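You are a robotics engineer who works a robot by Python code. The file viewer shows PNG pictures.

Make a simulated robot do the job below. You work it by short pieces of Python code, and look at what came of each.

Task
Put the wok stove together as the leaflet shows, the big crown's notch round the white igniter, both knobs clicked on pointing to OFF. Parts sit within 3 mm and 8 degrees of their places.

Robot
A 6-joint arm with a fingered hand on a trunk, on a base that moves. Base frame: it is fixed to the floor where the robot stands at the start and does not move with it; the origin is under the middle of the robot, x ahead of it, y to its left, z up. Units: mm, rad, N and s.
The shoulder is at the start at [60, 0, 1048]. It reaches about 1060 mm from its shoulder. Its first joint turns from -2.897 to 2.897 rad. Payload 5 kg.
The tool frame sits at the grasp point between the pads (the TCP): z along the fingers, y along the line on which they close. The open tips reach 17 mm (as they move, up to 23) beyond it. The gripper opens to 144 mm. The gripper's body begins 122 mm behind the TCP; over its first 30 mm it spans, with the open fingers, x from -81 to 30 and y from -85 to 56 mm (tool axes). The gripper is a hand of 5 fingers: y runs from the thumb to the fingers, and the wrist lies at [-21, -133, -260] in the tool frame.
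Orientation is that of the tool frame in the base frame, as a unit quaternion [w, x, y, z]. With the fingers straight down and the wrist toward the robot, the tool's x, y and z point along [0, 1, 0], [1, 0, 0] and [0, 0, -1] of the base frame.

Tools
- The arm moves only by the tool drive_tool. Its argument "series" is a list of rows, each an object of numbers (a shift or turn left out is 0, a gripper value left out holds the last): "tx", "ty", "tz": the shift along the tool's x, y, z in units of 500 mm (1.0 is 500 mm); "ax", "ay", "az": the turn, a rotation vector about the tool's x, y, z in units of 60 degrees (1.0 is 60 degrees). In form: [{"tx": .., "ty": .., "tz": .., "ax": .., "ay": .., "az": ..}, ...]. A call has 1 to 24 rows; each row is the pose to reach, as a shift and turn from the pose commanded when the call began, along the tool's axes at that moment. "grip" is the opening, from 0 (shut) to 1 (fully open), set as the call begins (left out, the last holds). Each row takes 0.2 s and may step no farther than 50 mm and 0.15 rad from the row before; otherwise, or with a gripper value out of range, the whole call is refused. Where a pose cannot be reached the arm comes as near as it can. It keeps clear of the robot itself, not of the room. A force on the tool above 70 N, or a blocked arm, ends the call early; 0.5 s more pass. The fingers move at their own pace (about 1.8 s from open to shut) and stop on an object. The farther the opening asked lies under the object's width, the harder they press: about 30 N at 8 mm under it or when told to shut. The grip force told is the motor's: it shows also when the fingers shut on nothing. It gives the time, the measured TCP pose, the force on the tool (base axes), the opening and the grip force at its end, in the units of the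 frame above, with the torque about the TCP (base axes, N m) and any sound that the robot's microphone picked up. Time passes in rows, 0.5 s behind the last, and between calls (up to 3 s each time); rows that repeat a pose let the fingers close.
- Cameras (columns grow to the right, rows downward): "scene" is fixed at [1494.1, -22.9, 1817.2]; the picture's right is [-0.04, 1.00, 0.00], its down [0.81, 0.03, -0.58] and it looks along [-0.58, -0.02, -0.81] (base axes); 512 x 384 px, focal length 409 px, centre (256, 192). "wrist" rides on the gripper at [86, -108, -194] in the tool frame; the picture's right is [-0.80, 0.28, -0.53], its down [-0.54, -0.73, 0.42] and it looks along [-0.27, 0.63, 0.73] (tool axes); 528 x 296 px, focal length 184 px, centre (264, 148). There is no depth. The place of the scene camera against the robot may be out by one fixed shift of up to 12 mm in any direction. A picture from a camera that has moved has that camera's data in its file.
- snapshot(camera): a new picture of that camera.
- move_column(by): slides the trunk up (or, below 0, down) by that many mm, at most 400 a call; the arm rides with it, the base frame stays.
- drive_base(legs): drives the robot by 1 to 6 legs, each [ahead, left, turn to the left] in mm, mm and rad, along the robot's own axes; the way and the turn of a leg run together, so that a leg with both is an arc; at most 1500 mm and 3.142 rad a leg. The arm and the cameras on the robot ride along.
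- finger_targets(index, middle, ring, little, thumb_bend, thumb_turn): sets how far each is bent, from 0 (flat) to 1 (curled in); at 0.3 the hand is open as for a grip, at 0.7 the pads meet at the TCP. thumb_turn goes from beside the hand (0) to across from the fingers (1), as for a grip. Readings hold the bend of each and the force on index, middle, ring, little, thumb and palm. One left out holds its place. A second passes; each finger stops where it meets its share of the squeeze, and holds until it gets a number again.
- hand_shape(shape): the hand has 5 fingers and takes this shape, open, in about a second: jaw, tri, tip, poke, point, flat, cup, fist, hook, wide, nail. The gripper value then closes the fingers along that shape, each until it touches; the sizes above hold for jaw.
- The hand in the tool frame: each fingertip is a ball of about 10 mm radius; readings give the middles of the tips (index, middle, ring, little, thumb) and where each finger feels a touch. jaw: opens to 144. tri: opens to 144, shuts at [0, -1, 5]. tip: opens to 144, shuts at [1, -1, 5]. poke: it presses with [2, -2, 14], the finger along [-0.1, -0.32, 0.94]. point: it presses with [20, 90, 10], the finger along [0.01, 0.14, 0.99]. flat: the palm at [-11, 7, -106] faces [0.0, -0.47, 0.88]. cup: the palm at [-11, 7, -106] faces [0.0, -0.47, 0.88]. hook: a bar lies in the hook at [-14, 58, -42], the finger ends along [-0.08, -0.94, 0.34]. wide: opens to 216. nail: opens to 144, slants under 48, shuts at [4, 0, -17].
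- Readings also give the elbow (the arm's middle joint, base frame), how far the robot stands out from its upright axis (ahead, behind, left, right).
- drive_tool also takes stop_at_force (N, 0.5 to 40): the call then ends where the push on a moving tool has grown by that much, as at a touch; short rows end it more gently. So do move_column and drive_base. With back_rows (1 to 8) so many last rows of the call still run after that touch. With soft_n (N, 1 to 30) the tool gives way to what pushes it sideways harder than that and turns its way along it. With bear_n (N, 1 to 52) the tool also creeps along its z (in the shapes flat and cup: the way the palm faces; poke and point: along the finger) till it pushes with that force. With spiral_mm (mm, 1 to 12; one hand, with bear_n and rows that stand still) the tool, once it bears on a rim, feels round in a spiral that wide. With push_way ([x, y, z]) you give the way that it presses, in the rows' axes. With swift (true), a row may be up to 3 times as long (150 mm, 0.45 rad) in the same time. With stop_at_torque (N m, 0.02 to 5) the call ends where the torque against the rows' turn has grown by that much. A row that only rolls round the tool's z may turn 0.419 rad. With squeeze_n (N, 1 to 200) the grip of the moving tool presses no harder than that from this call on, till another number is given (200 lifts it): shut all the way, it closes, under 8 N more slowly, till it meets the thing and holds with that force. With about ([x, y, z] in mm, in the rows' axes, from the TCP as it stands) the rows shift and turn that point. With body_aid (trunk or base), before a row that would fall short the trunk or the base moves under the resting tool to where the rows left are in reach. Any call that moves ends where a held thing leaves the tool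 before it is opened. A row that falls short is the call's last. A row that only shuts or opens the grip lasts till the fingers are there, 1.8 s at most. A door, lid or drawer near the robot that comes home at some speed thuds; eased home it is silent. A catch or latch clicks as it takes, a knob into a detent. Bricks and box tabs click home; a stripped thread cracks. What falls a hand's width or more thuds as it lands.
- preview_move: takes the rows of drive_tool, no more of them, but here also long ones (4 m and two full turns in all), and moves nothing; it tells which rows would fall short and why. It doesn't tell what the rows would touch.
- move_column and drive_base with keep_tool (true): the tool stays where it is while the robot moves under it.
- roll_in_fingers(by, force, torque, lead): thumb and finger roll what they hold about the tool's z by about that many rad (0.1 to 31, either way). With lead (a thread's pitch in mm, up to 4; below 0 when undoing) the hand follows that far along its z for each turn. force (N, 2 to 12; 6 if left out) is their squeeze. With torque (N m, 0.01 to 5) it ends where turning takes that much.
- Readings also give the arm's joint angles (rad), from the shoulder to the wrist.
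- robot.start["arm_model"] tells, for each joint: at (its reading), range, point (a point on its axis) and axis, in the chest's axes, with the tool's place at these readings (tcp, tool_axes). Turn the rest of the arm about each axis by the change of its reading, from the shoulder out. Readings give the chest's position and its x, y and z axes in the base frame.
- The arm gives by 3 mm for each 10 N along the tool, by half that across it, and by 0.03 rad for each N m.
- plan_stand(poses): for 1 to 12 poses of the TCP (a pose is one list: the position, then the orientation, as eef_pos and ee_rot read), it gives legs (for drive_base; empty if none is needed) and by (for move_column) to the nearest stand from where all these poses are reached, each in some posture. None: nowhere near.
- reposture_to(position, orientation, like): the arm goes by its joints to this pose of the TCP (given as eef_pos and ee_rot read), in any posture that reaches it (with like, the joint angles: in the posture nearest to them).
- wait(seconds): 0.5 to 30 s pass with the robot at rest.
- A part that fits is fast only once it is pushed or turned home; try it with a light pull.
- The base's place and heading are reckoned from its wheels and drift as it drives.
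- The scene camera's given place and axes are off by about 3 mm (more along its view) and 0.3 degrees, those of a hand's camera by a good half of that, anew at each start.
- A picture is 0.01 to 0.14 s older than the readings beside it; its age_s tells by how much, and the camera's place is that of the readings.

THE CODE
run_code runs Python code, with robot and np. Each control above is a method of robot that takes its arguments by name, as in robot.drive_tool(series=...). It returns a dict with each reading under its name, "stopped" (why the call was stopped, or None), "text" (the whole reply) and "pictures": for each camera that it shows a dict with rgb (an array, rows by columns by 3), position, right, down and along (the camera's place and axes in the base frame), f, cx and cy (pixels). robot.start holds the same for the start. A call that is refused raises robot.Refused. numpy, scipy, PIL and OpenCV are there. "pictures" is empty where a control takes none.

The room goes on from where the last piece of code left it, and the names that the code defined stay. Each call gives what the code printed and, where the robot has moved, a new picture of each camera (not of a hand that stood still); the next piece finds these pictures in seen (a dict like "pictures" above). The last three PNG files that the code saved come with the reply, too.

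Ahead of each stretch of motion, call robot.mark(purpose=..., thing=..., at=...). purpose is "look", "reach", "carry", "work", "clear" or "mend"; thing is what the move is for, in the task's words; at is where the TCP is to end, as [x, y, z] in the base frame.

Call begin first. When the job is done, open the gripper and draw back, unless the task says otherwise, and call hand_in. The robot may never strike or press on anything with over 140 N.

Request:
begin()

```text
The code runs in /workdir/runs/start0.
time: 0.0
eef_pos: [383.5, -334.9, 1113.0]
ee_rot: [0.0, 0.707, 0.707, 0.0]
contact_force: [0.2, 0.2, 0.8]
wrist_torque: [0.0, 0.0, -0.04]
grip_width: 143.8
grip_force: 0.0
shape: jaw
bend: [0.3, 0.3, 0.3, 0.3, 0.3, 0.97]
finger forces: [0.0, 0.0, 0.0, 0.1, 0.0, 0.0]
fingertips: [[9.3, 81.1, 5.2], [-16.4, 82.1, 6.5], [-39.1, 83.3, 0.3], [-61.3, 80.3, -25.9], [0.1, -82.5, 3.2]]
joint angles: [1.077, -0.131, 0.0, 1.871, 0.241, 1.349, -1.648]
elbow: [57.6, 5.8, 1405.4]
trunk travel left (down, up): [-457.0, 133.0]
robot x, y, heading: [-2.4, -0.8, 0.001]
stands out: [492.0, 319.0, 319.0, 423.0]
chest position: [-0.2, -0.4, 1047.1]
chest axes: [[1.0, 0.0, -0.0002], [0.0, 1.0, 0.0004], [0.0002, -0.0004, 1.0]]
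at 0 s; pictures: scene, wrist
```

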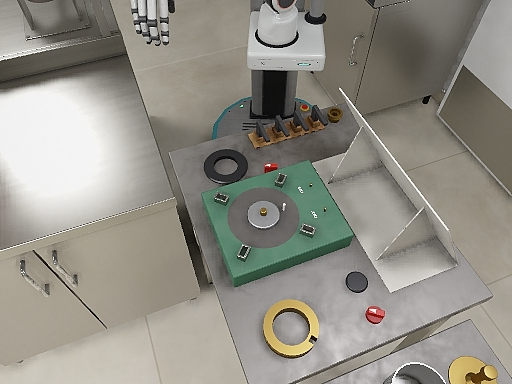

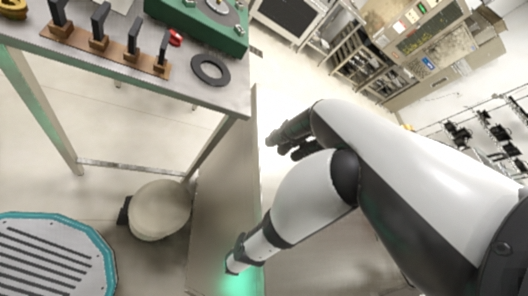

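```python
from PIL import Image
import os
print(robot.start.keys())
print(robot.start['text'])
print(robot.start['arm_model'])
p=robot.start['pictures']
for k,v in p.items():
    print(k,{a:b for a,b in v.items() if a!='rgb'})
im=Image.fromarray(p['scene']['rgb'])
im.crop((160,80,500,384)).resize((1360,1216),Image.LANCZOS).save('s0.png')
Image.fromarray(p['wrist']['rgb']).resize((1584,888),Image.LANCZOS).save('w0.png')
print(os.listdir('.'))
```

```text
dict_keys(['stopped', 'text', 'time', 'eef_pos', 'ee_rot', 'contact_force', 'wrist_torque', 'grip_width', 'grip_force', 'shape', 'bend', 'finger forces', 'fingertips', 'joint angles', 'elbow', 'trunk travel left (down, up)', 'robot x, y, heading', 'stands out', 'chest position', 'chest axes', 'pictures', 'arm_model'])
time: 0.0
eef_pos: [383.5, -334.9, 1113.0]
ee_rot: [0.0, 0.707, 0.707, 0.0]
contact_force: [0.2, 0.2, 0.8]
wrist_torque: [0.0, 0.0, -0.04]
grip_width: 143.8
grip_force: 0.0
shape: jaw
bend: [0.3, 0.3, 0.3, 0.3, 0.3, 0.97]
finger forces: [0.0, 0.0, 0.0, 0.1, 0.0, 0.0]
fingertips: [[9.3, 81.1, 5.2], [-16.4, 82.1, 6.5], [-39.1, 83.3, 0.3], [-61.3, 80.3, -25.9], [0.1, -82.5, 3.2]]
joint angles: [1.077, -0.131, 0.0, 1.871, 0.241, 1.349, -1.648]
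elbow: [57.6, 5.8, 1405.4]
trunk travel left (down, up): [-457.0, 133.0]
robot x, y, heading: [-2.4, -0.8, 0.001]
stands out: [492.0, 319.0, 319.0, 423.0]
chest position: [-0.2, -0.4, 1047.1]
chest axes: [[1.0, 0.0, -0.0002], [0.0, 1.0, 0.0004], [0.0002, -0.0004, 1.0]]
{'at': [1.07722, -0.13142, 0.0, 1.87099, 0.24138, 1.34879, -1.64742], 'range': [[-2.86234, 2.86234], [-1.46608, 2.05949], [0.0, 0.0], [0.03491, 2.56563], [-2.86234, 2.86234], [-2.86234, 2.86234], [-3.00197, 3.00197]], 'point': [[59.8, 0.3, -171.4], [59.8, 0.4, 0.3], [53.2, 12.7, 105.5], [56.2, 7.2, 356.1], [120.6, -112.6, 372.6], [250.9, -354.8, 325.9], [293.0, -354.9, 270.0]], 'axis': [[0.0002, -0.0004, -1.0], [0.8807, 0.4737, 0.0], [0.0, 0.0, 0.0], [0.8807, 0.4737, 0.0], [0.467, -0.8682, -0.1676], [0.9905, -0.0665, 0.1202], [0.6018, -0.0004, -0.7986]], 'slides': [False, False, False, False, False, False, False], 'tcp': [384.2, -333.7, 65.7], 'tool_axes': [[0.0002, 1.0, -0.0004], [1.0, -0.0002, 0.0], [0.0, -0.0004, -1.0]]}
scene {'position': array([1494.1,  -22.9, 1817.2]), 'right': array([-0.0406,  0.9992,  0.    ]), 'down': array([ 0.8141,  0.0331, -0.5798]), 'along': array([-0.5793, -0.0235, -0.8148]), 'f': 408.9, 'cx': 256.0, 'cy': 192.0, 'age_s': 0.107}
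wrist {'position': array([ 275.7, -248.5, 1307. ]), 'right': array([ 0.2852, -0.7959,  0.5341]), 'down': array([-0.7252, -0.5436, -0.4226]), 'along': array([ 0.6266, -0.2668, -0.7322]), 'f': 184.5, 'cx': 264.0, 'cy': 148.0, 'age_s': 0.107}
['now.json', '.link', 's0.png', '.new', '.mark', '.shown', 'printed.txt', 'w0.png', 'pics']
at 0 s; pictures: s0.png, w0.png
```

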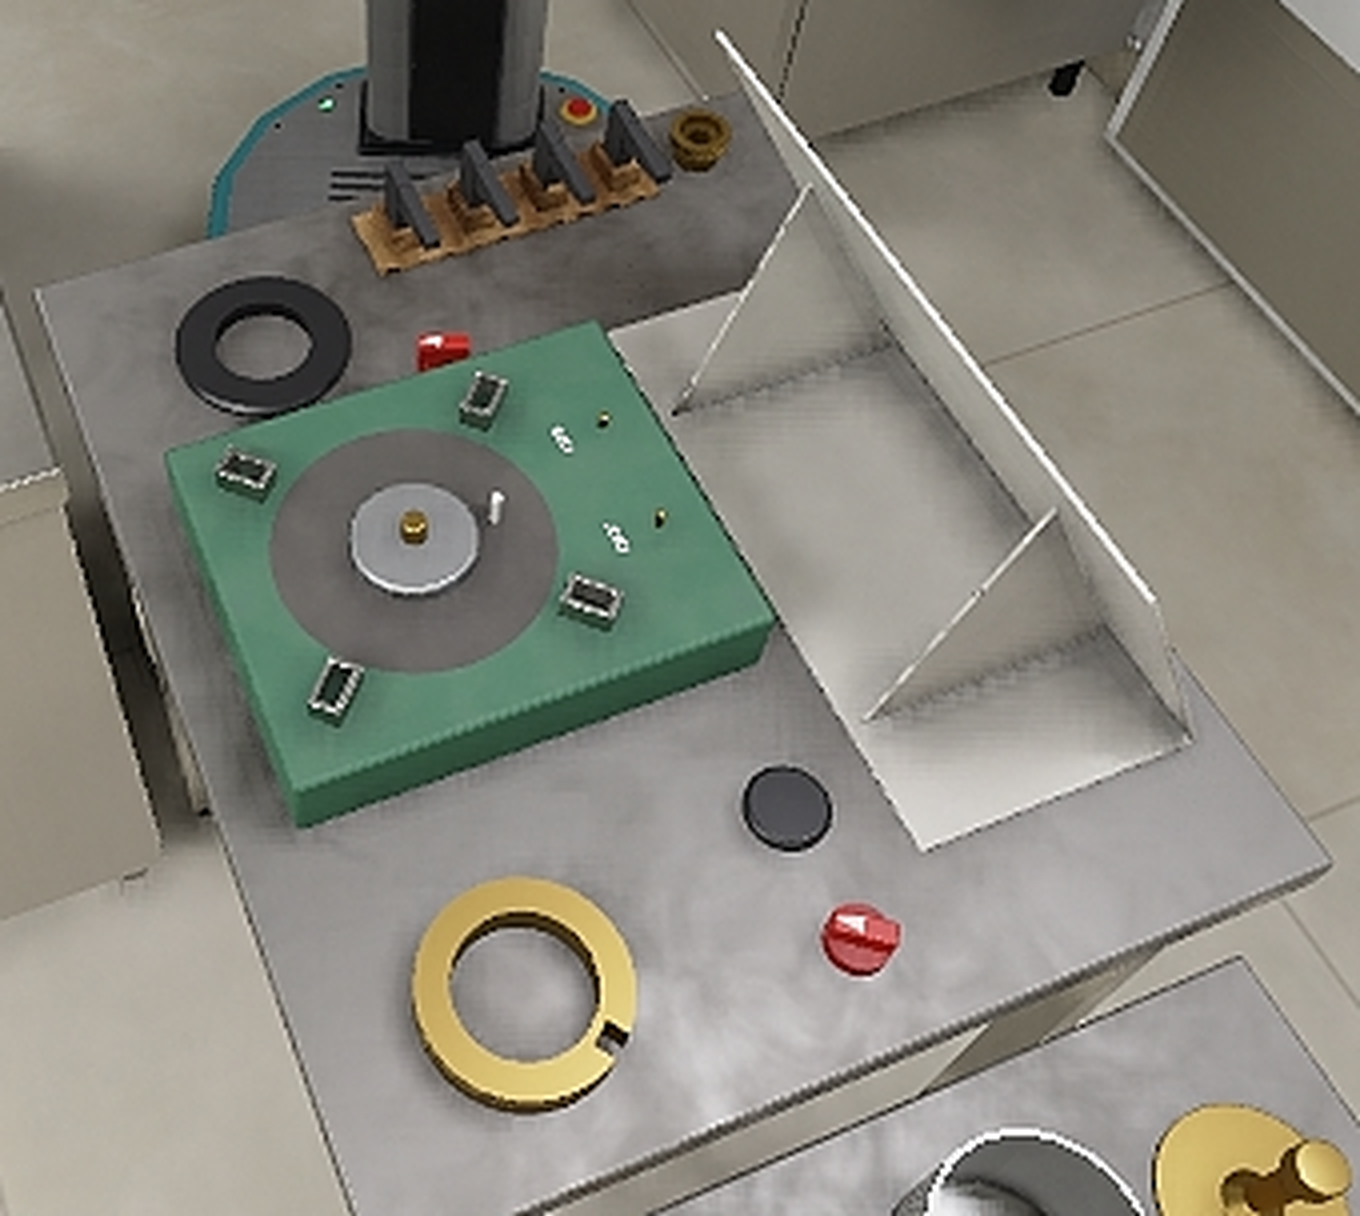

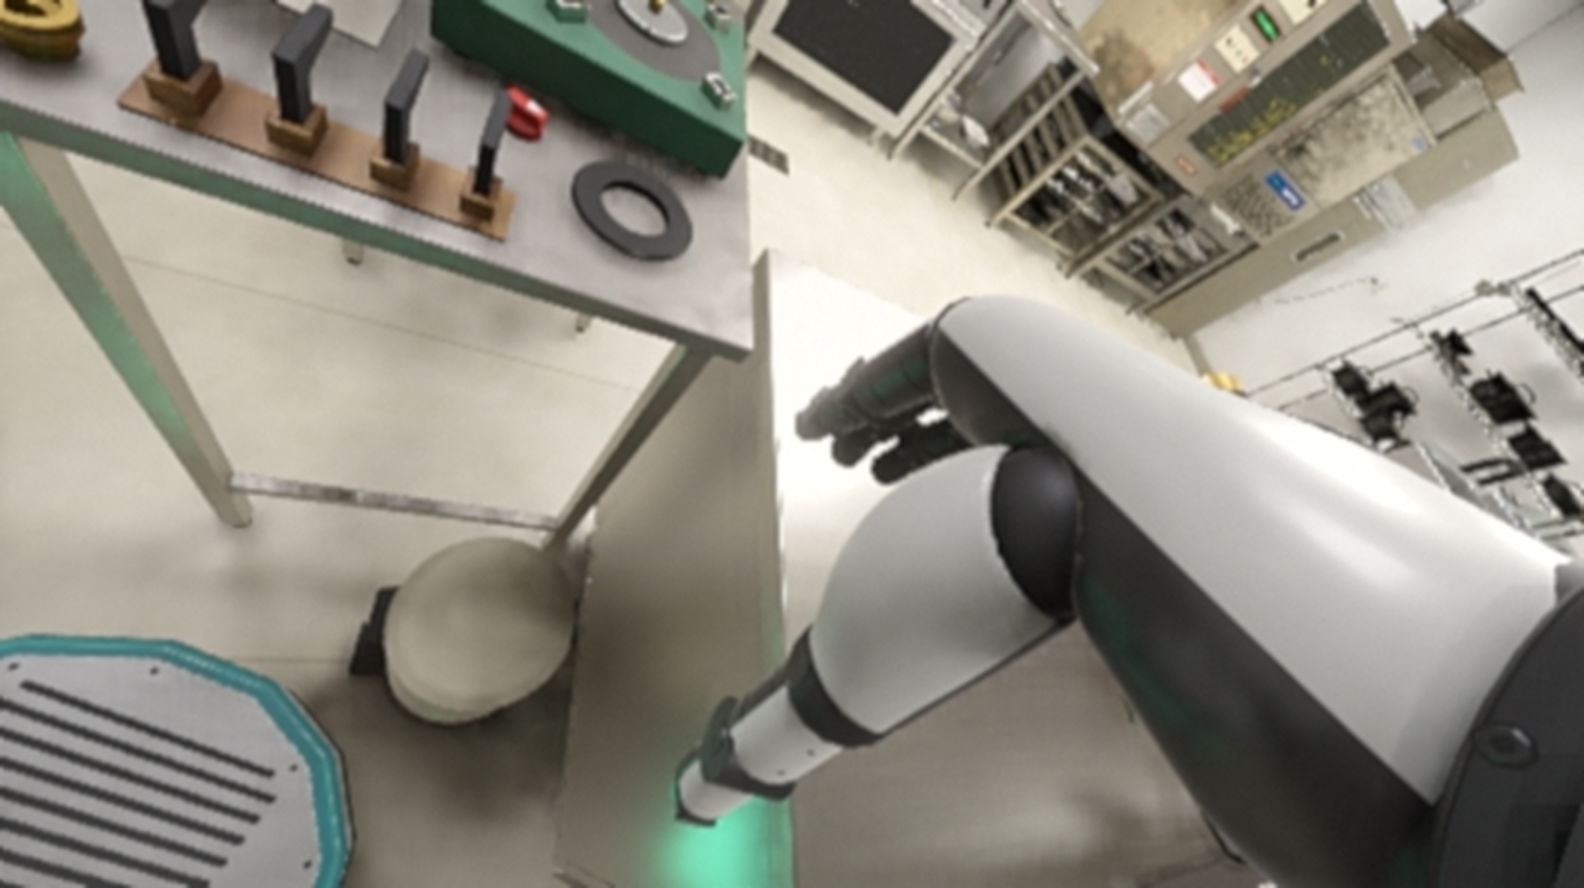

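```python
from scipy.spatial.transform import Rotation as Rot
import cv2
np.set_printoptions(precision=3,suppress=True,linewidth=150)
def ray(c,u,v):
    d=np.array(c['along'])+np.array(c['right'])*(u-c['cx'])/c['f']+np.array(c['down'])*(v-c['cy'])/c['f']
    return np.array(c['position'],float),d/np.linalg.norm(d)
def onz(c,u,v,z):
    o,d=ray(c,u,v); return o+d*(z-o[2])/d[2]
def tri(*obs):
    A=np.zeros((3,3));b=np.zeros(3);rs=[]
    for c,u,v in obs:
        o,d=ray(c,u,v);M=np.eye(3)-np.outer(d,d);A+=M;b+=M@o;rs.append((o,M))
    P=np.linalg.solve(A,b)
    return P,[round(float(np.linalg.norm(M@(P-o))),1) for o,M in rs]
def proj(c,P):
    d=np.array(P,float)-np.array(c['position']);z=d@np.array(c['along'])
    return np.stack([c['cx']+c['f']*(d@np.array(c['right']))/z,c['cy']+c['f']*(d@np.array(c['down']))/z],-1)
S0=p['scene'];W0=p['wrist']
s=lambda x,y:(S0,160+x/4,80+y/4)
w=lambda x,y:(W0,x/3,y/3)
print('table corner',tri(s(37,290),w(750,350)))
print('ring',tri(s(263,342),w(632,207)))
print('board corner',tri(s(352,218),w(503,238)))
print('board corner2',tri(s(383,273),w(517,195)))
print('stove corner top',tri(s(165,453),w(742,142)))
print('jet',tri(s(413,520),w(657,3)))
print('socket',tri(s(246,467),w(718,87)))
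print('socket',tri(s(484,397),w(570,5)))
print('knob',tri(s(443,348),w(527,110)))
```

```text
table corner (array([ 704.102, -314.482,  894.203]), [1.2, 1.2])
ring (array([ 758.47 , -138.557,  908.513]), [0.8, 0.8])
board corner (array([629.76 , -82.318, 902.654]), [0.1, 0.1])
board corner2 (array([683.688, -58.553, 900.739]), [2.1, 2.1])
stove corner top (array([ 897.178, -186.084,  964.244]), [1.0, 1.0])
jet (array([959.346, -29.183, 990.354]), [2.1, 2.1])
socket (array([ 919.281, -132.253,  983.394]), [0.3, 0.3])
socket (array([857.486,  13.011, 980.226]), [2.7, 2.7])
knob (array([767.626, -12.268, 918.382]), [1.6, 1.6])
at 0 s; pictures: none, as the robot has not moved
```

```python
def P(x,y,z): return onz(*s(x,y),z)
for n,a in dict(tc1=(37,290,900),tc2=(1330,862,900),tc3=(745,92,900),base1=(922,850,902),base2=(1190,741,902),base3=(610,332,902),g1=(672,413,902),g1b=(890,345,902),g2=(866,720,902),g2b=(1105,628,902),
 st1=(165,453,964),st2=(597,320,964),st3=(775,617,964),st4=(297,790,964),st4b=(300,826,900),crown=(524,987,920),cap=(787,806,908),knob2=(860,938,915),small=(700,132,925),ring=(263,342,908),stem1=(603,418,975),stem2=(660,517,975),ign=(497,497,990),ignb=(495,521,964),off1=(562,438,964),off2=(616,537,964),ctr=(414,550,964)).items():
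    print(n,P(*a))
def topdown(c,z,x0,x1,y0,y1,sc=1.5):
    xs=np.arange(x1,x0,-1/sc);ys=np.arange(y1,y0,-1/sc)
    X,Y=np.meshgrid(xs,ys,indexing='ij')
    uv=proj(c,np.stack([X,Y,np.full_like(X,z)],-1))
    return cv2.remap(c['rgb'],(uv[...,0]-0.5).astype(np.float32),(uv[...,1]-0.5).astype(np.float32),cv2.INTER_CUBIC)
Image.fromarray(topdown(S0,900,400,1400,-400,600,1.2)).save('td.png')
# gusset tops: vertical above?
for z in (1000,1050,1100,1150,1200):
    print(z,P(720,35,z),P(1156,602,z),P(810,186,z),P(1055,510,z))
```

```text
tc1 [ 709.214 -311.411  900.   ]
tc2 [1115.682  513.934  900.   ]
tc3 [474.534 229.953 900.   ]
base1 [1118.802  276.624  902.   ]
base2 [1042.34  450.13  902.  ]
base3 [733.9   109.844 902.   ]
g1 [805.333 150.165 902.   ]
g1b [737.837 310.513 902.   ]
g2 [1036.229  254.769  902.   ]
g2b [965.355 415.224 902.   ]
st1 [ 897.096 -187.138  964.   ]
st2 [775.216  92.46  964.   ]
st3 [1001.627  190.505  964.   ]
st4 [1123.196  -86.457  964.   ]
st4b [1117.987  -87.83   900.   ]
crown [1213.582   42.155  920.   ]
cap [1097.178  199.103  908.   ]
knob2 [1177.19   230.107  915.   ]
small [549.028 184.225 925.   ]
ring [ 758.227 -139.371  908.   ]
stem1 [866.069  91.969 975.   ]
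stem2 [940.36 124.12 975.  ]
ign [939.715  23.346 990.   ]
ignb [940.251  23.57  964.   ]
off1 [874.966  66.536 964.   ]
off2 [948.963  98.103 964.   ]
ctr [963.43  -26.017 964.   ]
1000 [ 524.304  189.112 1000.   ] [1003.614  401.248 1000.   ] [ 678.759  239.089 1000.   ] [ 942.225  355.703 1000.   ]
1050 [ 583.641  176.14  1050.   ] [1033.624  375.297 1050.   ] [ 728.645  223.059 1050.   ] [ 975.992  332.538 1050.   ]
1100 [ 642.977  163.168 1100.   ] [1063.634  349.346 1100.   ] [ 778.532  207.03  1100.   ] [1009.758  309.374 1100.   ]
1150 [ 702.314  150.196 1150.   ] [1093.644  323.394 1150.   ] [ 828.418  191.    1150.   ] [1043.524  286.209 1150.   ]
1200 [ 761.65   137.225 1200.   ] [1123.654  297.443 1200.   ] [ 878.304  174.97  1200.   ] [1077.29   263.044 1200.   ]
at 0 s; pictures: td.png
```

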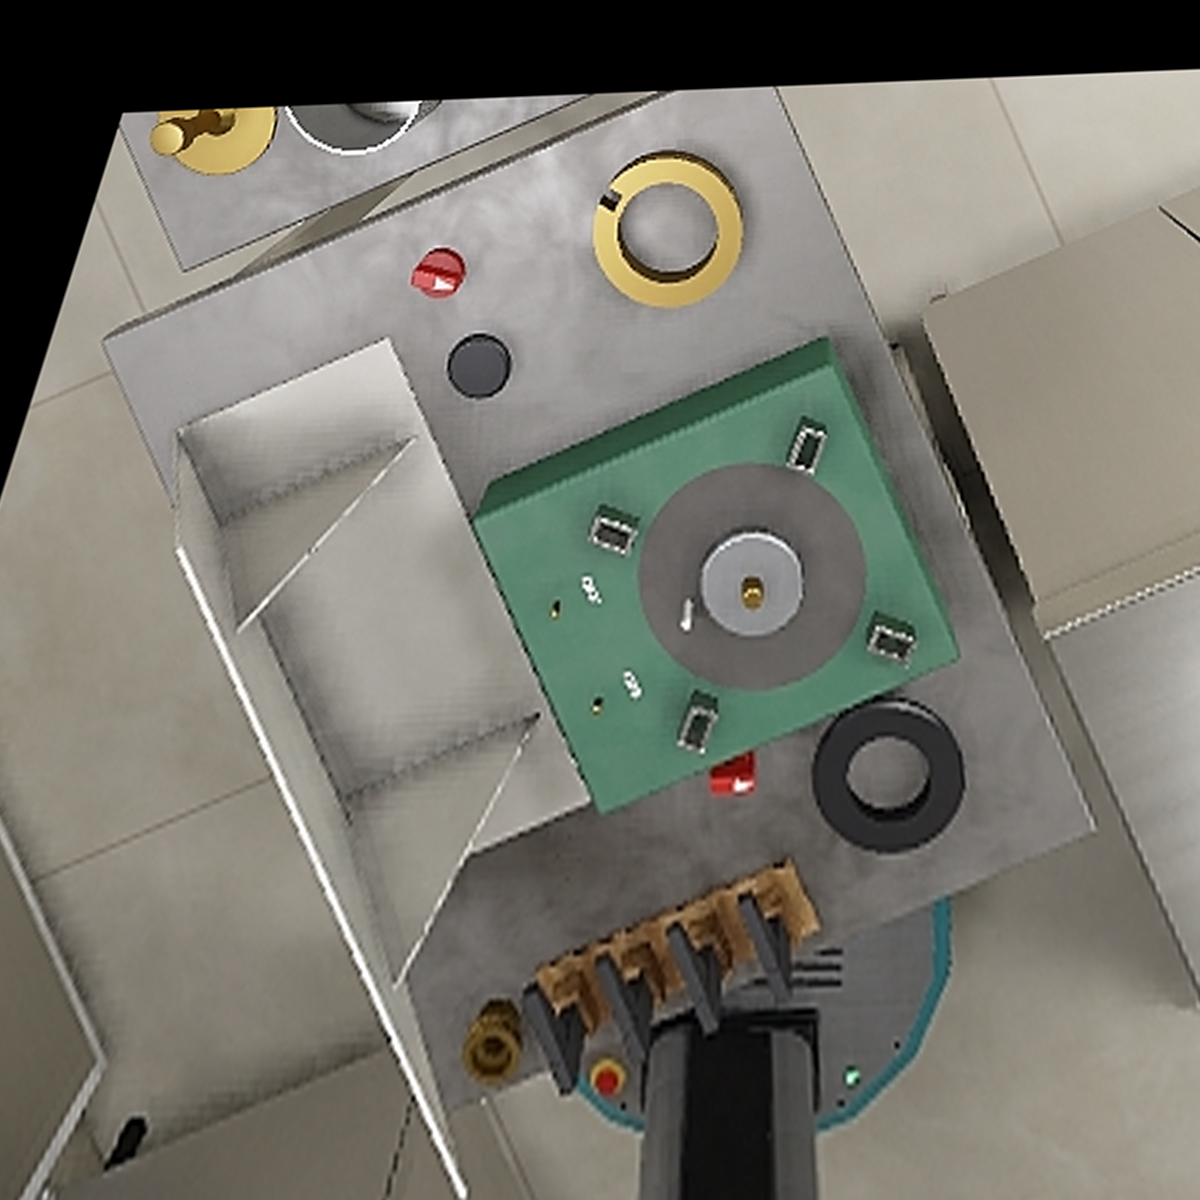

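```python
TH=np.radians(23.5)
U=np.array([np.cos(TH),np.sin(TH),0]);V=np.array([-np.sin(TH),np.cos(TH),0]);Z=np.array([0,0,1.])
RT=np.stack([U,V,Z],1)
def B(u,v,z): return RT@np.array([u,v,z],float)
def T(Pt): return np.asarray(Pt,float)@RT
def topT(c,z,u0,u1,v0,v1,sc=1.5):
    us=np.arange(u1,u0,-1/sc);vs=np.arange(v1,v0,-1/sc)
    X,Y=np.meshgrid(us,vs,indexing='ij')
    Pw=np.stack([X,Y,np.full_like(X,z)],-1)@RT.T
    uv=proj(c,Pw); dd=(Pw-np.array(c['position']))@np.array(c['along'])
    uv[dd<10]=-100
    return cv2.remap(np.asarray(c['rgb']),(uv[...,0]-0.5).astype(np.float32),(uv[...,1]-0.5).astype(np.float32),cv2.INTER_CUBIC)
def grid(img,u0,u1,v0,v1,sc,step=100,col=(0,255,255)):
    img=img.copy()
    for u in np.arange(np.ceil(u0/step)*step,u1,step):
        r=int(round((u1-u)*sc));cv2.line(img,(0,r),(12,r),col,1);cv2.putText(img,str(int(u)),(14,r+4),0,0.4,col,1)
        for v in np.arange(np.ceil(v0/step)*step,v1,step):
            cc=int(round((v1-v)*sc));cv2.drawMarker(img,(cc,r),col,cv2.MARKER_CROSS,5,1)
    for v in np.arange(np.ceil(v0/step)*step,v1,step):
        cc=int(round((v1-v)*sc));cv2.putText(img,str(int(v)),(cc-14,12),0,0.4,col,1)
    return img
a=grid(topT(S0,0,-600,1400,-1100,1100,0.45),-600,1400,-1100,1100,0.45,200,(255,0,0))
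b=grid(topT(W0,0,-600,1400,-1100,1100,0.45),-600,1400,-1100,1100,0.45,200,(255,0,0))
Image.fromarray(np.hstack([a,b])).save('floor.png')
Image.fromarray(S0['rgb']).resize((1536,1152),Image.LANCZOS).save('sfull.png')
```

```text
at 0 s; pictures: floor.png, sfull.png
```

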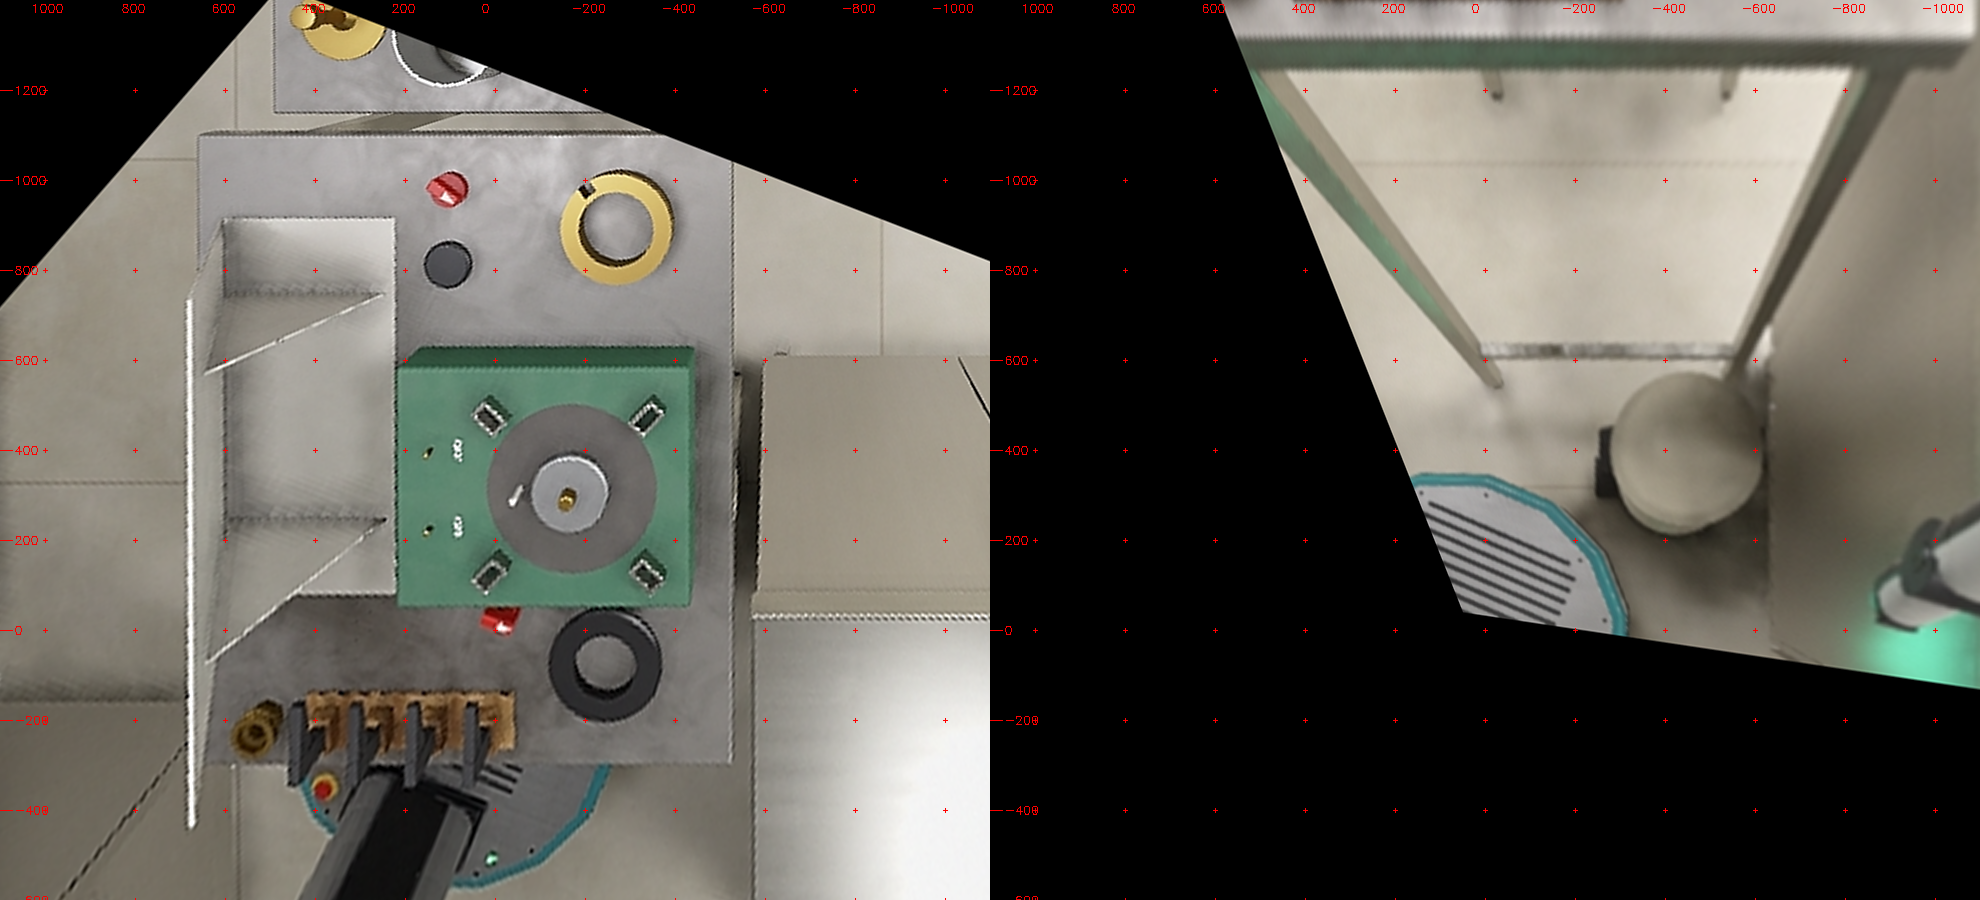

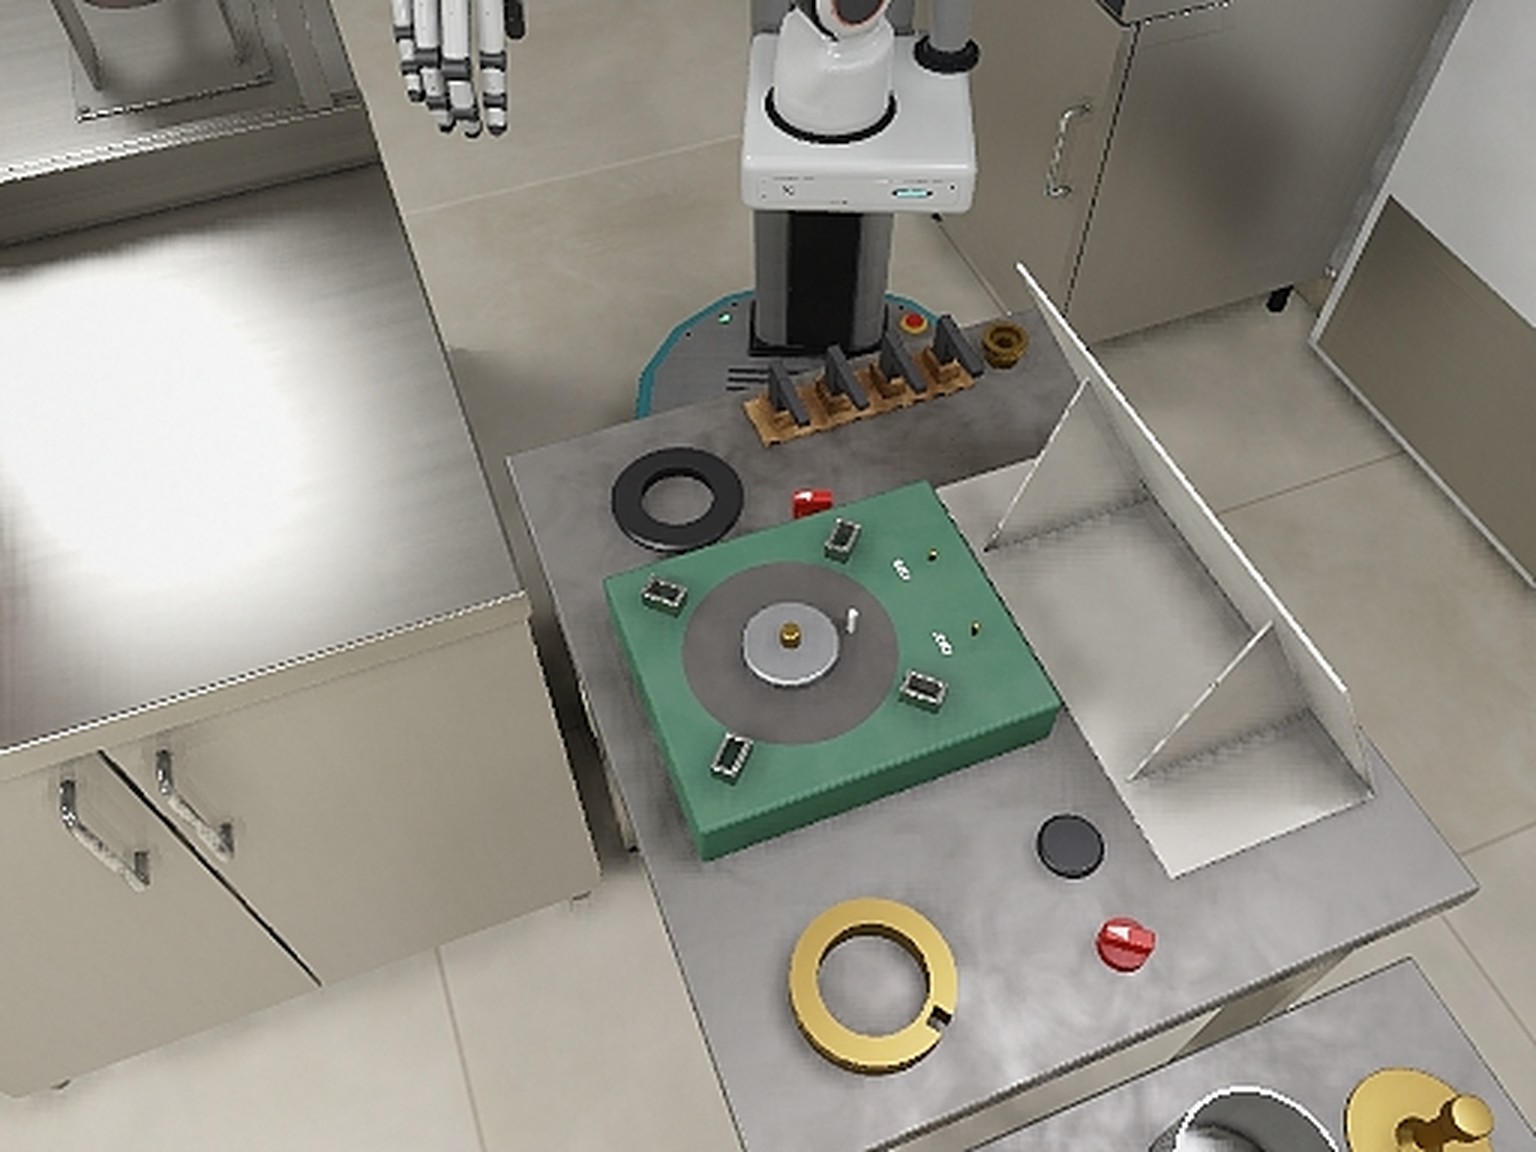

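```python
f3=lambda x,y,z:T(onz(S0,x/3,y/3,z))
for n,a in dict(chestFL=(745,155,876),chestFR=(975,155,876),chestBL=(752,35,876),panel1=(1312,345,0),panel2=(1536,590,0),cabfoot=(1278,308,0),cabfoot2=(937,218,0),cabedge=(1090,345,80),cabedge2=(1010,315,80),cabedge3=(937,215,80),cabedge4=(1290,285,80),t2c=(1410,958,900),t2cb=(1410,958,750),basel=(638,410,250),baseb=(760,292,250),baser=(930,310,250)).items():
    print(n,f3(*a))
AM=robot.start['arm_model']
JI=[0,1,3,4,5,6]
q0=np.array(AM['at'])[JI];JP=np.array(AM['point'])[JI];JA=np.array(AM['axis'])[JI];JA/=np.linalg.norm(JA,axis=1)[:,None]
JR=np.array(AM['range'])[JI];TCP0=np.array(AM['tcp']);TR0=np.array(AM['tool_axes']).T
def rotm(a,t):
    K=np.array([[0,-a[2],a[1]],[a[2],0,-a[0]],[-a[1],a[0],0]]);return np.eye(3)+np.sin(t)*K+(1-np.cos(t))*K@K
def fk(q):
    R=np.eye(3);t=np.zeros(3);pts=[];ax=[]
    for i in range(6):
        pts.append(R@JP[i]+t);ax.append(R@JA[i])
        Ri=rotm(JA[i],q[i]-q0[i]);t=R@(JP[i]-Ri@JP[i])+t;R=R@Ri
    return R@TCP0+t,R@TR0,np.array(pts),np.array(ax)
def ik(pos,Rm,q,it=60):
    q=q.copy()
    for k in range(it):
        p_,R_,pts,ax=fk(q)
        e=np.r_[(pos-p_)/300,Rot.from_matrix(Rm@R_.T).as_rotvec()]
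        if np.linalg.norm(e)<1e-4:break
        J=np.vstack([np.cross(ax,p_-pts).T/300,ax.T])
        dq=J.T@np.linalg.solve(J@J.T+1e-3*np.eye(6),e)
        m=np.abs(dq).max()
        if m>0.3:dq*=0.3/m
        q=np.clip(q+dq,JR[:,0],JR[:,1])
    return q,np.linalg.norm(e)
def Rz(a): return rotm(Z,a)
RD=np.array([[0,1,0],[1,0,0],[0,0,-1.]])
def Ryaw(deg): return Rz(TH+np.radians(deg))@RD   # tool y points along this table-frame angle
def q2R(q): return Rot.from_quat([q[1],q[2],q[3],q[0]]).as_matrix()
def R2q(R):
    x=Rot.from_matrix(R).as_quat();return [x[3],x[0],x[1],x[2]]
Image.fromarray(S0['rgb']).crop((300,0,512,260)).resize((1060,1300),Image.LANCZOS).save('a.png')
```

```text
chestFL [ 125.887 -169.029  876.   ]
chestFR [229.393  98.196 876.   ]
chestBL [-121.065  -66.19   876.   ]
panel1 [  12.815 1130.326    0.   ]
panel2 [ 684.496 1130.717    0.   ]
cabfoot [-108.404 1129.911    0.   ]
cabfoot2 [-644.754  576.117    0.   ]
cabedge [-88.762 637.931  80.   ]
cabedge2 [-224.36   528.949   80.   ]
cabedge3 [-565.683  528.053   80.   ]
cabedge4 [ -93.739 1117.369   80.   ]
t2c [1255.086  -58.496  900.   ]
t2cb [1237.757   32.806  750.   ]
basel [ -89.893 -296.577  250.   ]
baseb [-294.376    8.412  250.   ]
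baser [-134.737  284.79   250.   ]
at 0 s; pictures: a.png
```

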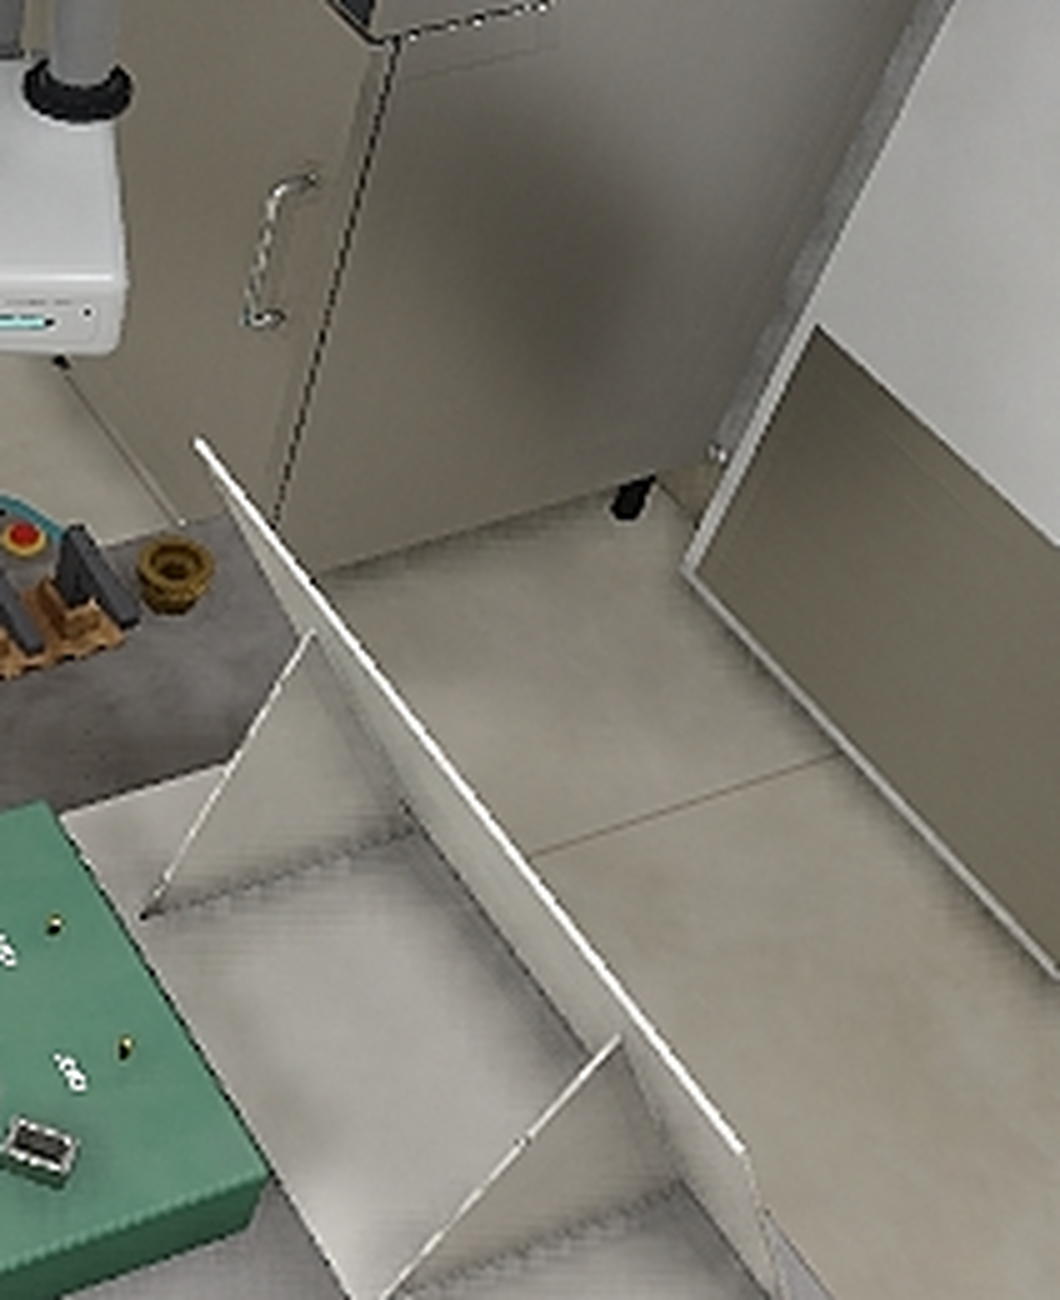

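```python
CAMP=np.array([86,-108,-194.])
_R=q2R(robot.start['ee_rot'])
CR=_R.T@W0['right'];CD=_R.T@W0['down'];CA=_R.T@W0['along'];print(CR,CD,CA,_R.T@(W0['position']-np.array(robot.start['eef_pos'])))
def camof(pos,R): return dict(position=pos+R@CAMP,right=R@CR,down=R@CD,along=R@CA,f=184.5,cx=264.,cy=148.)
poly=np.array([(795,420),(850,360),(935,315),(965,295),(1020,295),(1180,375),(1300,430),(1584,560),(1584,888),(1240,888),(1110,690),(1070,620),(870,745),(770,800),(715,825),(675,815),(678,770),(715,705),(795,660),(815,600),(870,490),(830,460)])/3
mask=np.zeros((296,528),np.uint8);cv2.fillPoly(mask,[poly.astype(np.int32)],1)
free=1-mask;free[0]=free[-1]=0;free[:,0]=free[:,-1]=0
dfree=cv2.distanceTransform(free,cv2.DIST_L2,3)
# hand spheres (tool frame): x,y,z,r
def handsph(op=144):
    h=op/2+11
    L=[(9,h,5,11),(-16,h,6,11),(-39,h,0,11),(-61,h,-22,11),(0,-h,3,11)]
    for x,dz in ((14,0),(-14,0),(-40,-4),(-66,-18)):
        L+=[(x,0.6*h+35,-25+dz,13),(x,0.3*h+48,-55+dz,14),(x,40,-90+dz,20)]
    L+=[(5,-0.75*h-14,-30,13),(8,-0.45*h-25,-65,18),(5,-45,-105,26),(-5,-5,-120,30),(-45,-5,-125,32),(-21,-45,-150,42),(-21,-80,-190,45),(-21,-110,-230,48),(-21,-133,-260,52),(86,-108,-200,32),(50,-100,-205,30)]
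    return np.array(L,float)
LB=np.array([0,-3.,902]);LT=np.array([0,-147.,1160]);LU=(713,1137)
LD=(LT-LB)/np.linalg.norm(LT-LB);LL=np.linalg.norm(LT-LB);LN=np.array([0,LD[2],-LD[1]])
def d_leaf(Pt):  # table frame points
    Pt=np.atleast_2d(Pt);a=np.clip(Pt[:,0],*LU);b=np.clip((Pt-LB)@LD,0,LL)
    Q=LB+b[:,None]*LD;Q[:,0]=a
    return np.linalg.norm(Pt-Q,axis=1)
def d_box(Pt,lo,hi):
    Pt=np.atleast_2d(Pt);return np.linalg.norm(np.maximum(0,np.maximum(np.array(lo)-Pt,Pt-np.array(hi))),axis=1)
def chest_of(u,v,hd,z=1180):
    return B(u,v,z),Rz(TH+np.radians(hd))
def armsph(q,ch,op=144):
    p_,R_,pts,ax=fk(q);H=handsph(op)
    L=[np.c_[H[:,:3]@R_.T+p_,H[:,3]]]
    e=pts[2];e2=pts[3];wr=pts[4]
    for a,b,r in ((pts[1],e,65),(e2,wr,52)):
        t=np.linspace(0,1,9)[:,None];L.append(np.c_[a+(b-a)*t,np.full(9,r)])
    L=np.vstack(L);L[:,:3]=L[:,:3]@ch[1].T+ch[0]
    return L
def solve(pos,R,ch,q):
    return ik(ch[1].T@(pos-ch[0]),ch[1].T@R,q)
def clear_leaf(q,ch,op=144):
    L=armsph(q,ch,op);return (d_leaf(T(L[:,:3]))-L[:,3]).min()
qn=np.array([0,0.2,1.5,0,1.3,-1.57])
def solve_yaw(uvz,yaw,ch,y0=-90):
    q=qn.copy();q,e=solve(B(*uvz),Ryaw(y0),ch,q)
    for y in np.linspace(y0,yaw,12): q,e=solve(B(*uvz),Ryaw(y),ch,q)
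    return q,e
tests=[('crown',(1130,-445,915),(-135,-115,-90)),('burner',(873,-408,980),(-90,-65,-45)),('ring',(640,-430,910),(-135,-90,-45)),('smallcr',(577,-50,920),(-180,-135,-90,-45)),('cap',(1086,-255,905),(-180,-135,-90,0)),('knob2',(1171,-258,920),(-180,-90,0)),('knob1',(699,-317,920),(-180,-90,0)),('stem1',(831,-261,990),(-180,-90,0)),('stem2',(912,-261,990),(-180,-90,0)),('sup1',(590,-280,970),(-270,-90,90)),('sup4',(590,-110,970),(-270,-90,90)),('sockA',(820,-355,1030),(-135,45)),('sockB',(926,-355,1030),(-225,-45)),('sockC',(926,-461,1030),(-135,45)),('sockD',(820,-461,1030),(-225,-45))]
for st in [(850,280,-90)]:
    ch=chest_of(*st)
    for n,uvz,ys in tests:
        for y in ys:
            q,e=solve_yaw(uvz,y,ch)
            print(n,y,q,round(e,3),round(clear_leaf(q,ch,60)))
```

```text
[-0.796  0.285 -0.534] [-0.544 -0.725  0.423] [-0.267  0.627  0.732] [  86.4 -107.8 -194. ]
crown -135 [-0.573  0.891  1.274 -1.098  1.156  1.494] 0.0 79
crown -115 [-0.534  0.787  1.463 -1.094  0.812  1.4  ] 0.0 75
crown -90 [-0.452  0.714  1.594 -0.96   0.41   1.091] 0.0 76
burner -90 [-0.003  0.387  1.94  -0.055  0.195 -0.04 ] 0.0 94
burner -65 [ 0.102  0.441  1.856  0.763  0.476 -1.406] 0.0 96
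burner -45 [ 0.157  0.526  1.722  0.675  0.794 -1.794] 0.0 93
ring -135 [ 0.238  0.646  1.73  -1.152  0.429  1.357] 0.0 82
ring -90 [ 0.421  0.668  1.693  0.871  0.353 -1.37 ] 0.0 82
ring -45 [ 0.51   0.879  1.31   0.511  1.092 -2.081] 0.0 121
smallcr -180 [ 0.889 -0.078  2.566  2.862  0.046 -3.002] 0.831 59
smallcr -135 [ 0.879 -0.026  2.566  2.78   0.216 -2.969] 0.351 48
smallcr -90 [ 1.136  0.164  2.485  1.113  0.7   -2.463] 0.0 104
smallcr -45 [ 1.108  0.367  2.174  0.437  1.158 -2.76 ] 0.0 76
cap -180 [-0.682  0.717  1.619 -0.956  1.531  2.071] 0.0 36
cap -135 [-0.71   0.507  1.993 -1.197  0.981  1.952] 0.0 -23
cap -90 [-0.56   0.357  2.248 -1.762  0.377  2.041] 0.0 -38
cap 0 [-0.203  0.555  1.91  -1.928 -0.93   1.277] 0.0 14
knob2 -180 [-0.782  0.835  1.361 -0.98   1.74   1.988] 0.0 83
knob2 -90 [-0.714  0.424  2.08  -1.422  0.488  1.756] 0.0 -34
knob2 0 [-0.359  0.579  1.816 -1.942 -0.877  1.424] 0.0 9
knob1 -180 [ 0.035  0.544  1.878  2.561 -1.064 -0.702] 0.0 74
knob1 -90 [ 0.404  0.39   2.137  1.463  0.276 -1.93 ] 0.0 3
knob1 0 [ 0.471  0.791  1.441  0.141  1.538 -2.772] 0.0 116
stem1 -180 [-0.243  0.321  2.007 -1.076  1.31   1.869] 0.0 50
stem1 -90 [ 0.116  0.031  2.39   0.704  0.121 -0.854] 0.0 -6
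stem1 0 [ 0.295  0.439  1.83   0.274  1.398 -2.625] 0.0 9
stem2 -180 [-0.401  0.38   1.92  -1.043  1.428  1.907] 0.0 50
stem2 -90 [-0.115  0.031  2.39  -0.751  0.12   0.781] 0.0 -6
stem2 0 [ 0.142  0.398  1.892  0.379  1.284 -2.503] 0.0 9
sup1 -270 [ 0.361  0.861  1.181 -0.944  2.118  2.091] 0.0 114
sup1 -90 [ 0.655  0.333  2.052  0.943  0.499 -1.705] 0.0 14
sup1 90 [ 0.323  0.787  1.288 -0.896  2.075 -3.002] 1.145 98
sup4 -270 [ 0.409  0.466  1.744  2.862 -1.863  0.267] 0.87 117
sup4 -90 [ 0.961  0.064  2.419  0.989  0.66  -2.113] 0.0 96
sup4 90 [ 0.446  0.408  1.916 -0.785  1.704 -3.002] 0.999 4
sockA -135 [-0.104  0.242  1.999 -1.072  0.761  1.34 ] 0.0 104
sockA 45 [ 0.155  0.848  1.046 -0.422  2.226 -3.002] 0.33 157
sockB -225 [-0.275  0.805  1.124 -1.104  2.235  1.856] 0.0 115
sockB -45 [ 0.068  0.311  1.904  0.651  0.756 -1.67 ] 0.0 68
sockC -135 [-0.264  0.548  1.547 -1.031  0.993  1.249] 0.0 165
sockC 45 [ 0.007  1.412  0.035 -0.65   2.782 -3.002] 0.266 -25
sockD -225 [-0.105  1.301  0.233 -1.851  2.862  0.933] 0.133 14
sockD -45 [ 0.228  0.617  1.437  0.473  1.004 -1.714] 0.0 158
at 0 s; pictures: none, as the robot has not moved
```

```python
from scipy.optimize import minimize, differential_evolution
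gl=np.array([[u,0,0]+LB+LD*b for u in np.linspace(LU[0],LU[1],7) for b in np.linspace(0,LL,5)])
glB=gl@RT.T
def look_score(x,verbose=False):
    R=Rot.from_rotvec(x[3:6]).as_matrix()@Ryaw(-90);pos=B(*x[:3])
    c=camof(pos,R)
    dd=(glB-c['position'])@c['along']
    if dd.min()<40: return 100+(40-dd.min())
    uv=proj(c,glB)
    out=np.maximum(0,np.maximum(6-uv,uv-np.array([521,289]))).sum()
    ii=np.clip(uv,0,[527,295]).astype(int);occ=np.maximum(0,5-dfree[ii[:,1],ii[:,0]]).sum()
    du=proj(c,glB+U)-uv;dv=proj(c,glB+RT@LD)-uv
    sv=np.linalg.svd(np.stack([du,dv],-1),compute_uv=False)[:,1]
    H=handsph();Pt=T(H[:,:3]@R.T+pos)
    cl=min((d_leaf(Pt)-H[:,3]).min(),(d_box(Pt,(526,-570,0),(1228,26,960))-H[:,3]).min())
    if verbose: print('res',sv.min(),sv.mean(),'cl',cl,'out',out,occ,'cam',T(c['position']),'axes',T(R.T))
    return -(sv.min()+sv.mean())+0.02*out+0.05*occ+0.02*max(0,55-cl)+0.03*np.linalg.norm(x[3:6])
sols=[]
for sd in range(4):
    r=differential_evolution(look_score,[(550,1250),(-100,350),(980,1400),(-1.5,1.5),(-1.5,1.5),(-1.5,1.5)],seed=sd,maxiter=120,popsize=12,tol=1e-4,polish=False)
    print(r.x,r.fun);look_score(r.x,True);sols.append(r.x)
```

```text
[ 678.095   41.967 1023.023   -0.135   -0.747   -0.174] -1.0888953020595074
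res 0.5556225148735592 0.556626070888693 cl 55.18650075637606 out 0.0 0.0 cam [ 673.539  220.488 1180.521] axes [[ 0.796 -0.031  0.604]
 [-0.284 -0.901  0.328]
 [ 0.534 -0.432 -0.726]]
[ 896.804  -99.806 1238.008   -0.526    0.521    0.815] -1.1781508294314225
res 0.5835605743137373 0.6277247036697269 cl 54.994656475468545 out 0.0 0.0 cam [ 946.549  113.758 1330.808] axes [[ 0.487  0.575 -0.658]
 [ 0.745 -0.666 -0.031]
 [-0.456 -0.475 -0.753]]
[ 889.557  -98.096 1240.57    -0.522    0.507    0.795] -1.1661631900786613
res 0.5749368567615002 0.6235809754834886 cl 58.6879454972685 out 0.0 0.0 cam [ 941.281  114.809 1333.802] axes [[ 0.507  0.565 -0.65 ]
 [ 0.735 -0.678 -0.017]
 [-0.451 -0.469 -0.76 ]]
[ 678.878   42.539 1024.628   -0.138   -0.738   -0.168] -1.087730976720974
res 0.5552344067175395 0.5555747509551198 cl 55.08181570150062 out 0.0 0.0 cam [ 675.239  221.037 1182.176] axes [[ 0.803 -0.028  0.596]
 [-0.277 -0.902  0.33 ]
 [ 0.529 -0.43  -0.732]]
at 0 s; pictures: none, as the robot has not moved
```

```python
def leg(p0,h0,p1,h1):
    d=np.array(p1,float)-np.array(p0,float);th=np.radians(h1-h0)
    a=np.arctan2(d[1],d[0])-np.radians(h0)-th/2;L=np.linalg.norm(d)*(th/2)/np.sin(th/2)
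    return [float(L*np.cos(a)),float(L*np.sin(a)),float(th)]
def basepose(r):
    x,y,h=r['robot x, y, heading'];return T([x,y,0])[:2],np.degrees(h-TH)
def show(r,keys=('stopped','time','eef_pos','ee_rot','contact_force','wrist_torque','grip_width','grip_force','joint angles','trunk travel left (down, up)')):
    print({k:r.get(k) for k in keys});print('  uvz',T(r['eef_pos']))
b0,h0=basepose(robot.start)
l1=leg(b0,h0,(430,420),-55);print(l1)
robot.mark(purpose='reach',thing='leaflet and stove parts, from the open side of the table',at=[float(a) for a in B(595,-103,1243)])
r=robot.move_column(by=128);show(r)
r=robot.drive_base(legs=[l1]);print(r['text']);print(basepose(r))
P1=r['pictures']
```

```text
[70.53284769988593, 606.3298043858161, -0.5507787143782138]
{'stopped': None, 'time': 2.1, 'eef_pos': [384.4, -334.0, 1240.5], 'ee_rot': [0.0, 0.707, 0.707, 0.0], 'contact_force': [0.7, -0.4, 0.8], 'wrist_torque': [-0.04, 0.03, 0.02], 'grip_width': 143.8, 'grip_force': 0.1, 'joint angles': [1.077, -0.131, 0.0, 1.873, 0.243, 1.347, -1.646], 'trunk travel left (down, up)': [-585.0, 5.0]}
  uvz [ 219.336 -459.577 1240.5  ]
time: 5.7
eef_pos: [378.8, 65.2, 1242.1]
ee_rot: [-0.001, 0.876, 0.483, 0.0]
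contact_force: [0.7, 0.2, 0.8]
wrist_torque: [0.01, -0.02, -0.02]
grip_width: 143.8
grip_force: 0.1
shape: jaw
bend: [0.3, 0.3, 0.3, 0.3, 0.3, 0.97]
finger forces: [0.0, 0.0, 0.1, 0.1, 0.0, 0.1]
fingertips: [[9.3, 81.1, 5.2], [-16.4, 82.1, 6.5], [-39.1, 83.3, 0.3], [-61.3, 80.3, -25.9], [0.1, -82.5, 3.2]]
joint angles: [1.077, -0.131, 0.0, 1.871, 0.241, 1.349, -1.648]
elbow: [285.5, 527.4, 1531.5]
trunk travel left (down, up): [-585.0, 5.0]
robot x, y, heading: [233.2, 552.8, -0.564]
stands out: [492.0, 319.0, 319.0, 424.0]
chest position: [231.7, 553.3, 1175.3]
chest axes: [[0.846, -0.5332, -0.0002], [0.5332, 0.846, 0.0007], [-0.0002, -0.0006, 1.0]]
(array([434.287, 413.963]), np.float64(-55.81481964537843))
at 6 s; pictures: scene, wrist
```

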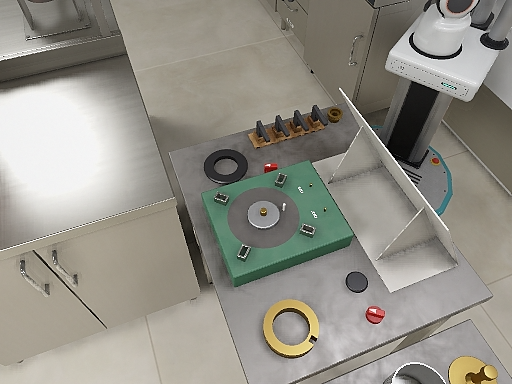

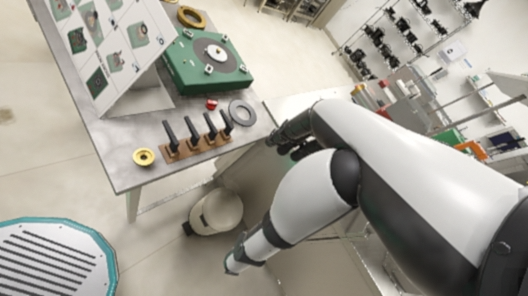

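```python
def stack(cam,n=6):
    cs=[robot.snapshot(camera=cam)['pictures'][cam] for i in range(n)]
    c=dict(cs[0]);c['rgb']=np.clip(np.mean([k['rgb'].astype(float) for k in cs],0)+0.5,0,255).astype(np.uint8);c['f32']=np.mean([k['rgb'].astype(np.float32) for k in cs],0)
    return c
def crop(c,x0,y0,x1,y1,k,name):
    Image.fromarray(np.asarray(c['rgb'])).crop((x0,y0,x1,y1)).resize(((x1-x0)*k,(y1-y0)*k),Image.BICUBIC).save(name)
W1=stack('wrist');S1=stack('scene',10)
crop(W1,20,0,290,200,6,'a.png')
crop(S1,190,95,360,200,9,'b.png')
```

```text
at 6 s; pictures: a.png, b.png
```

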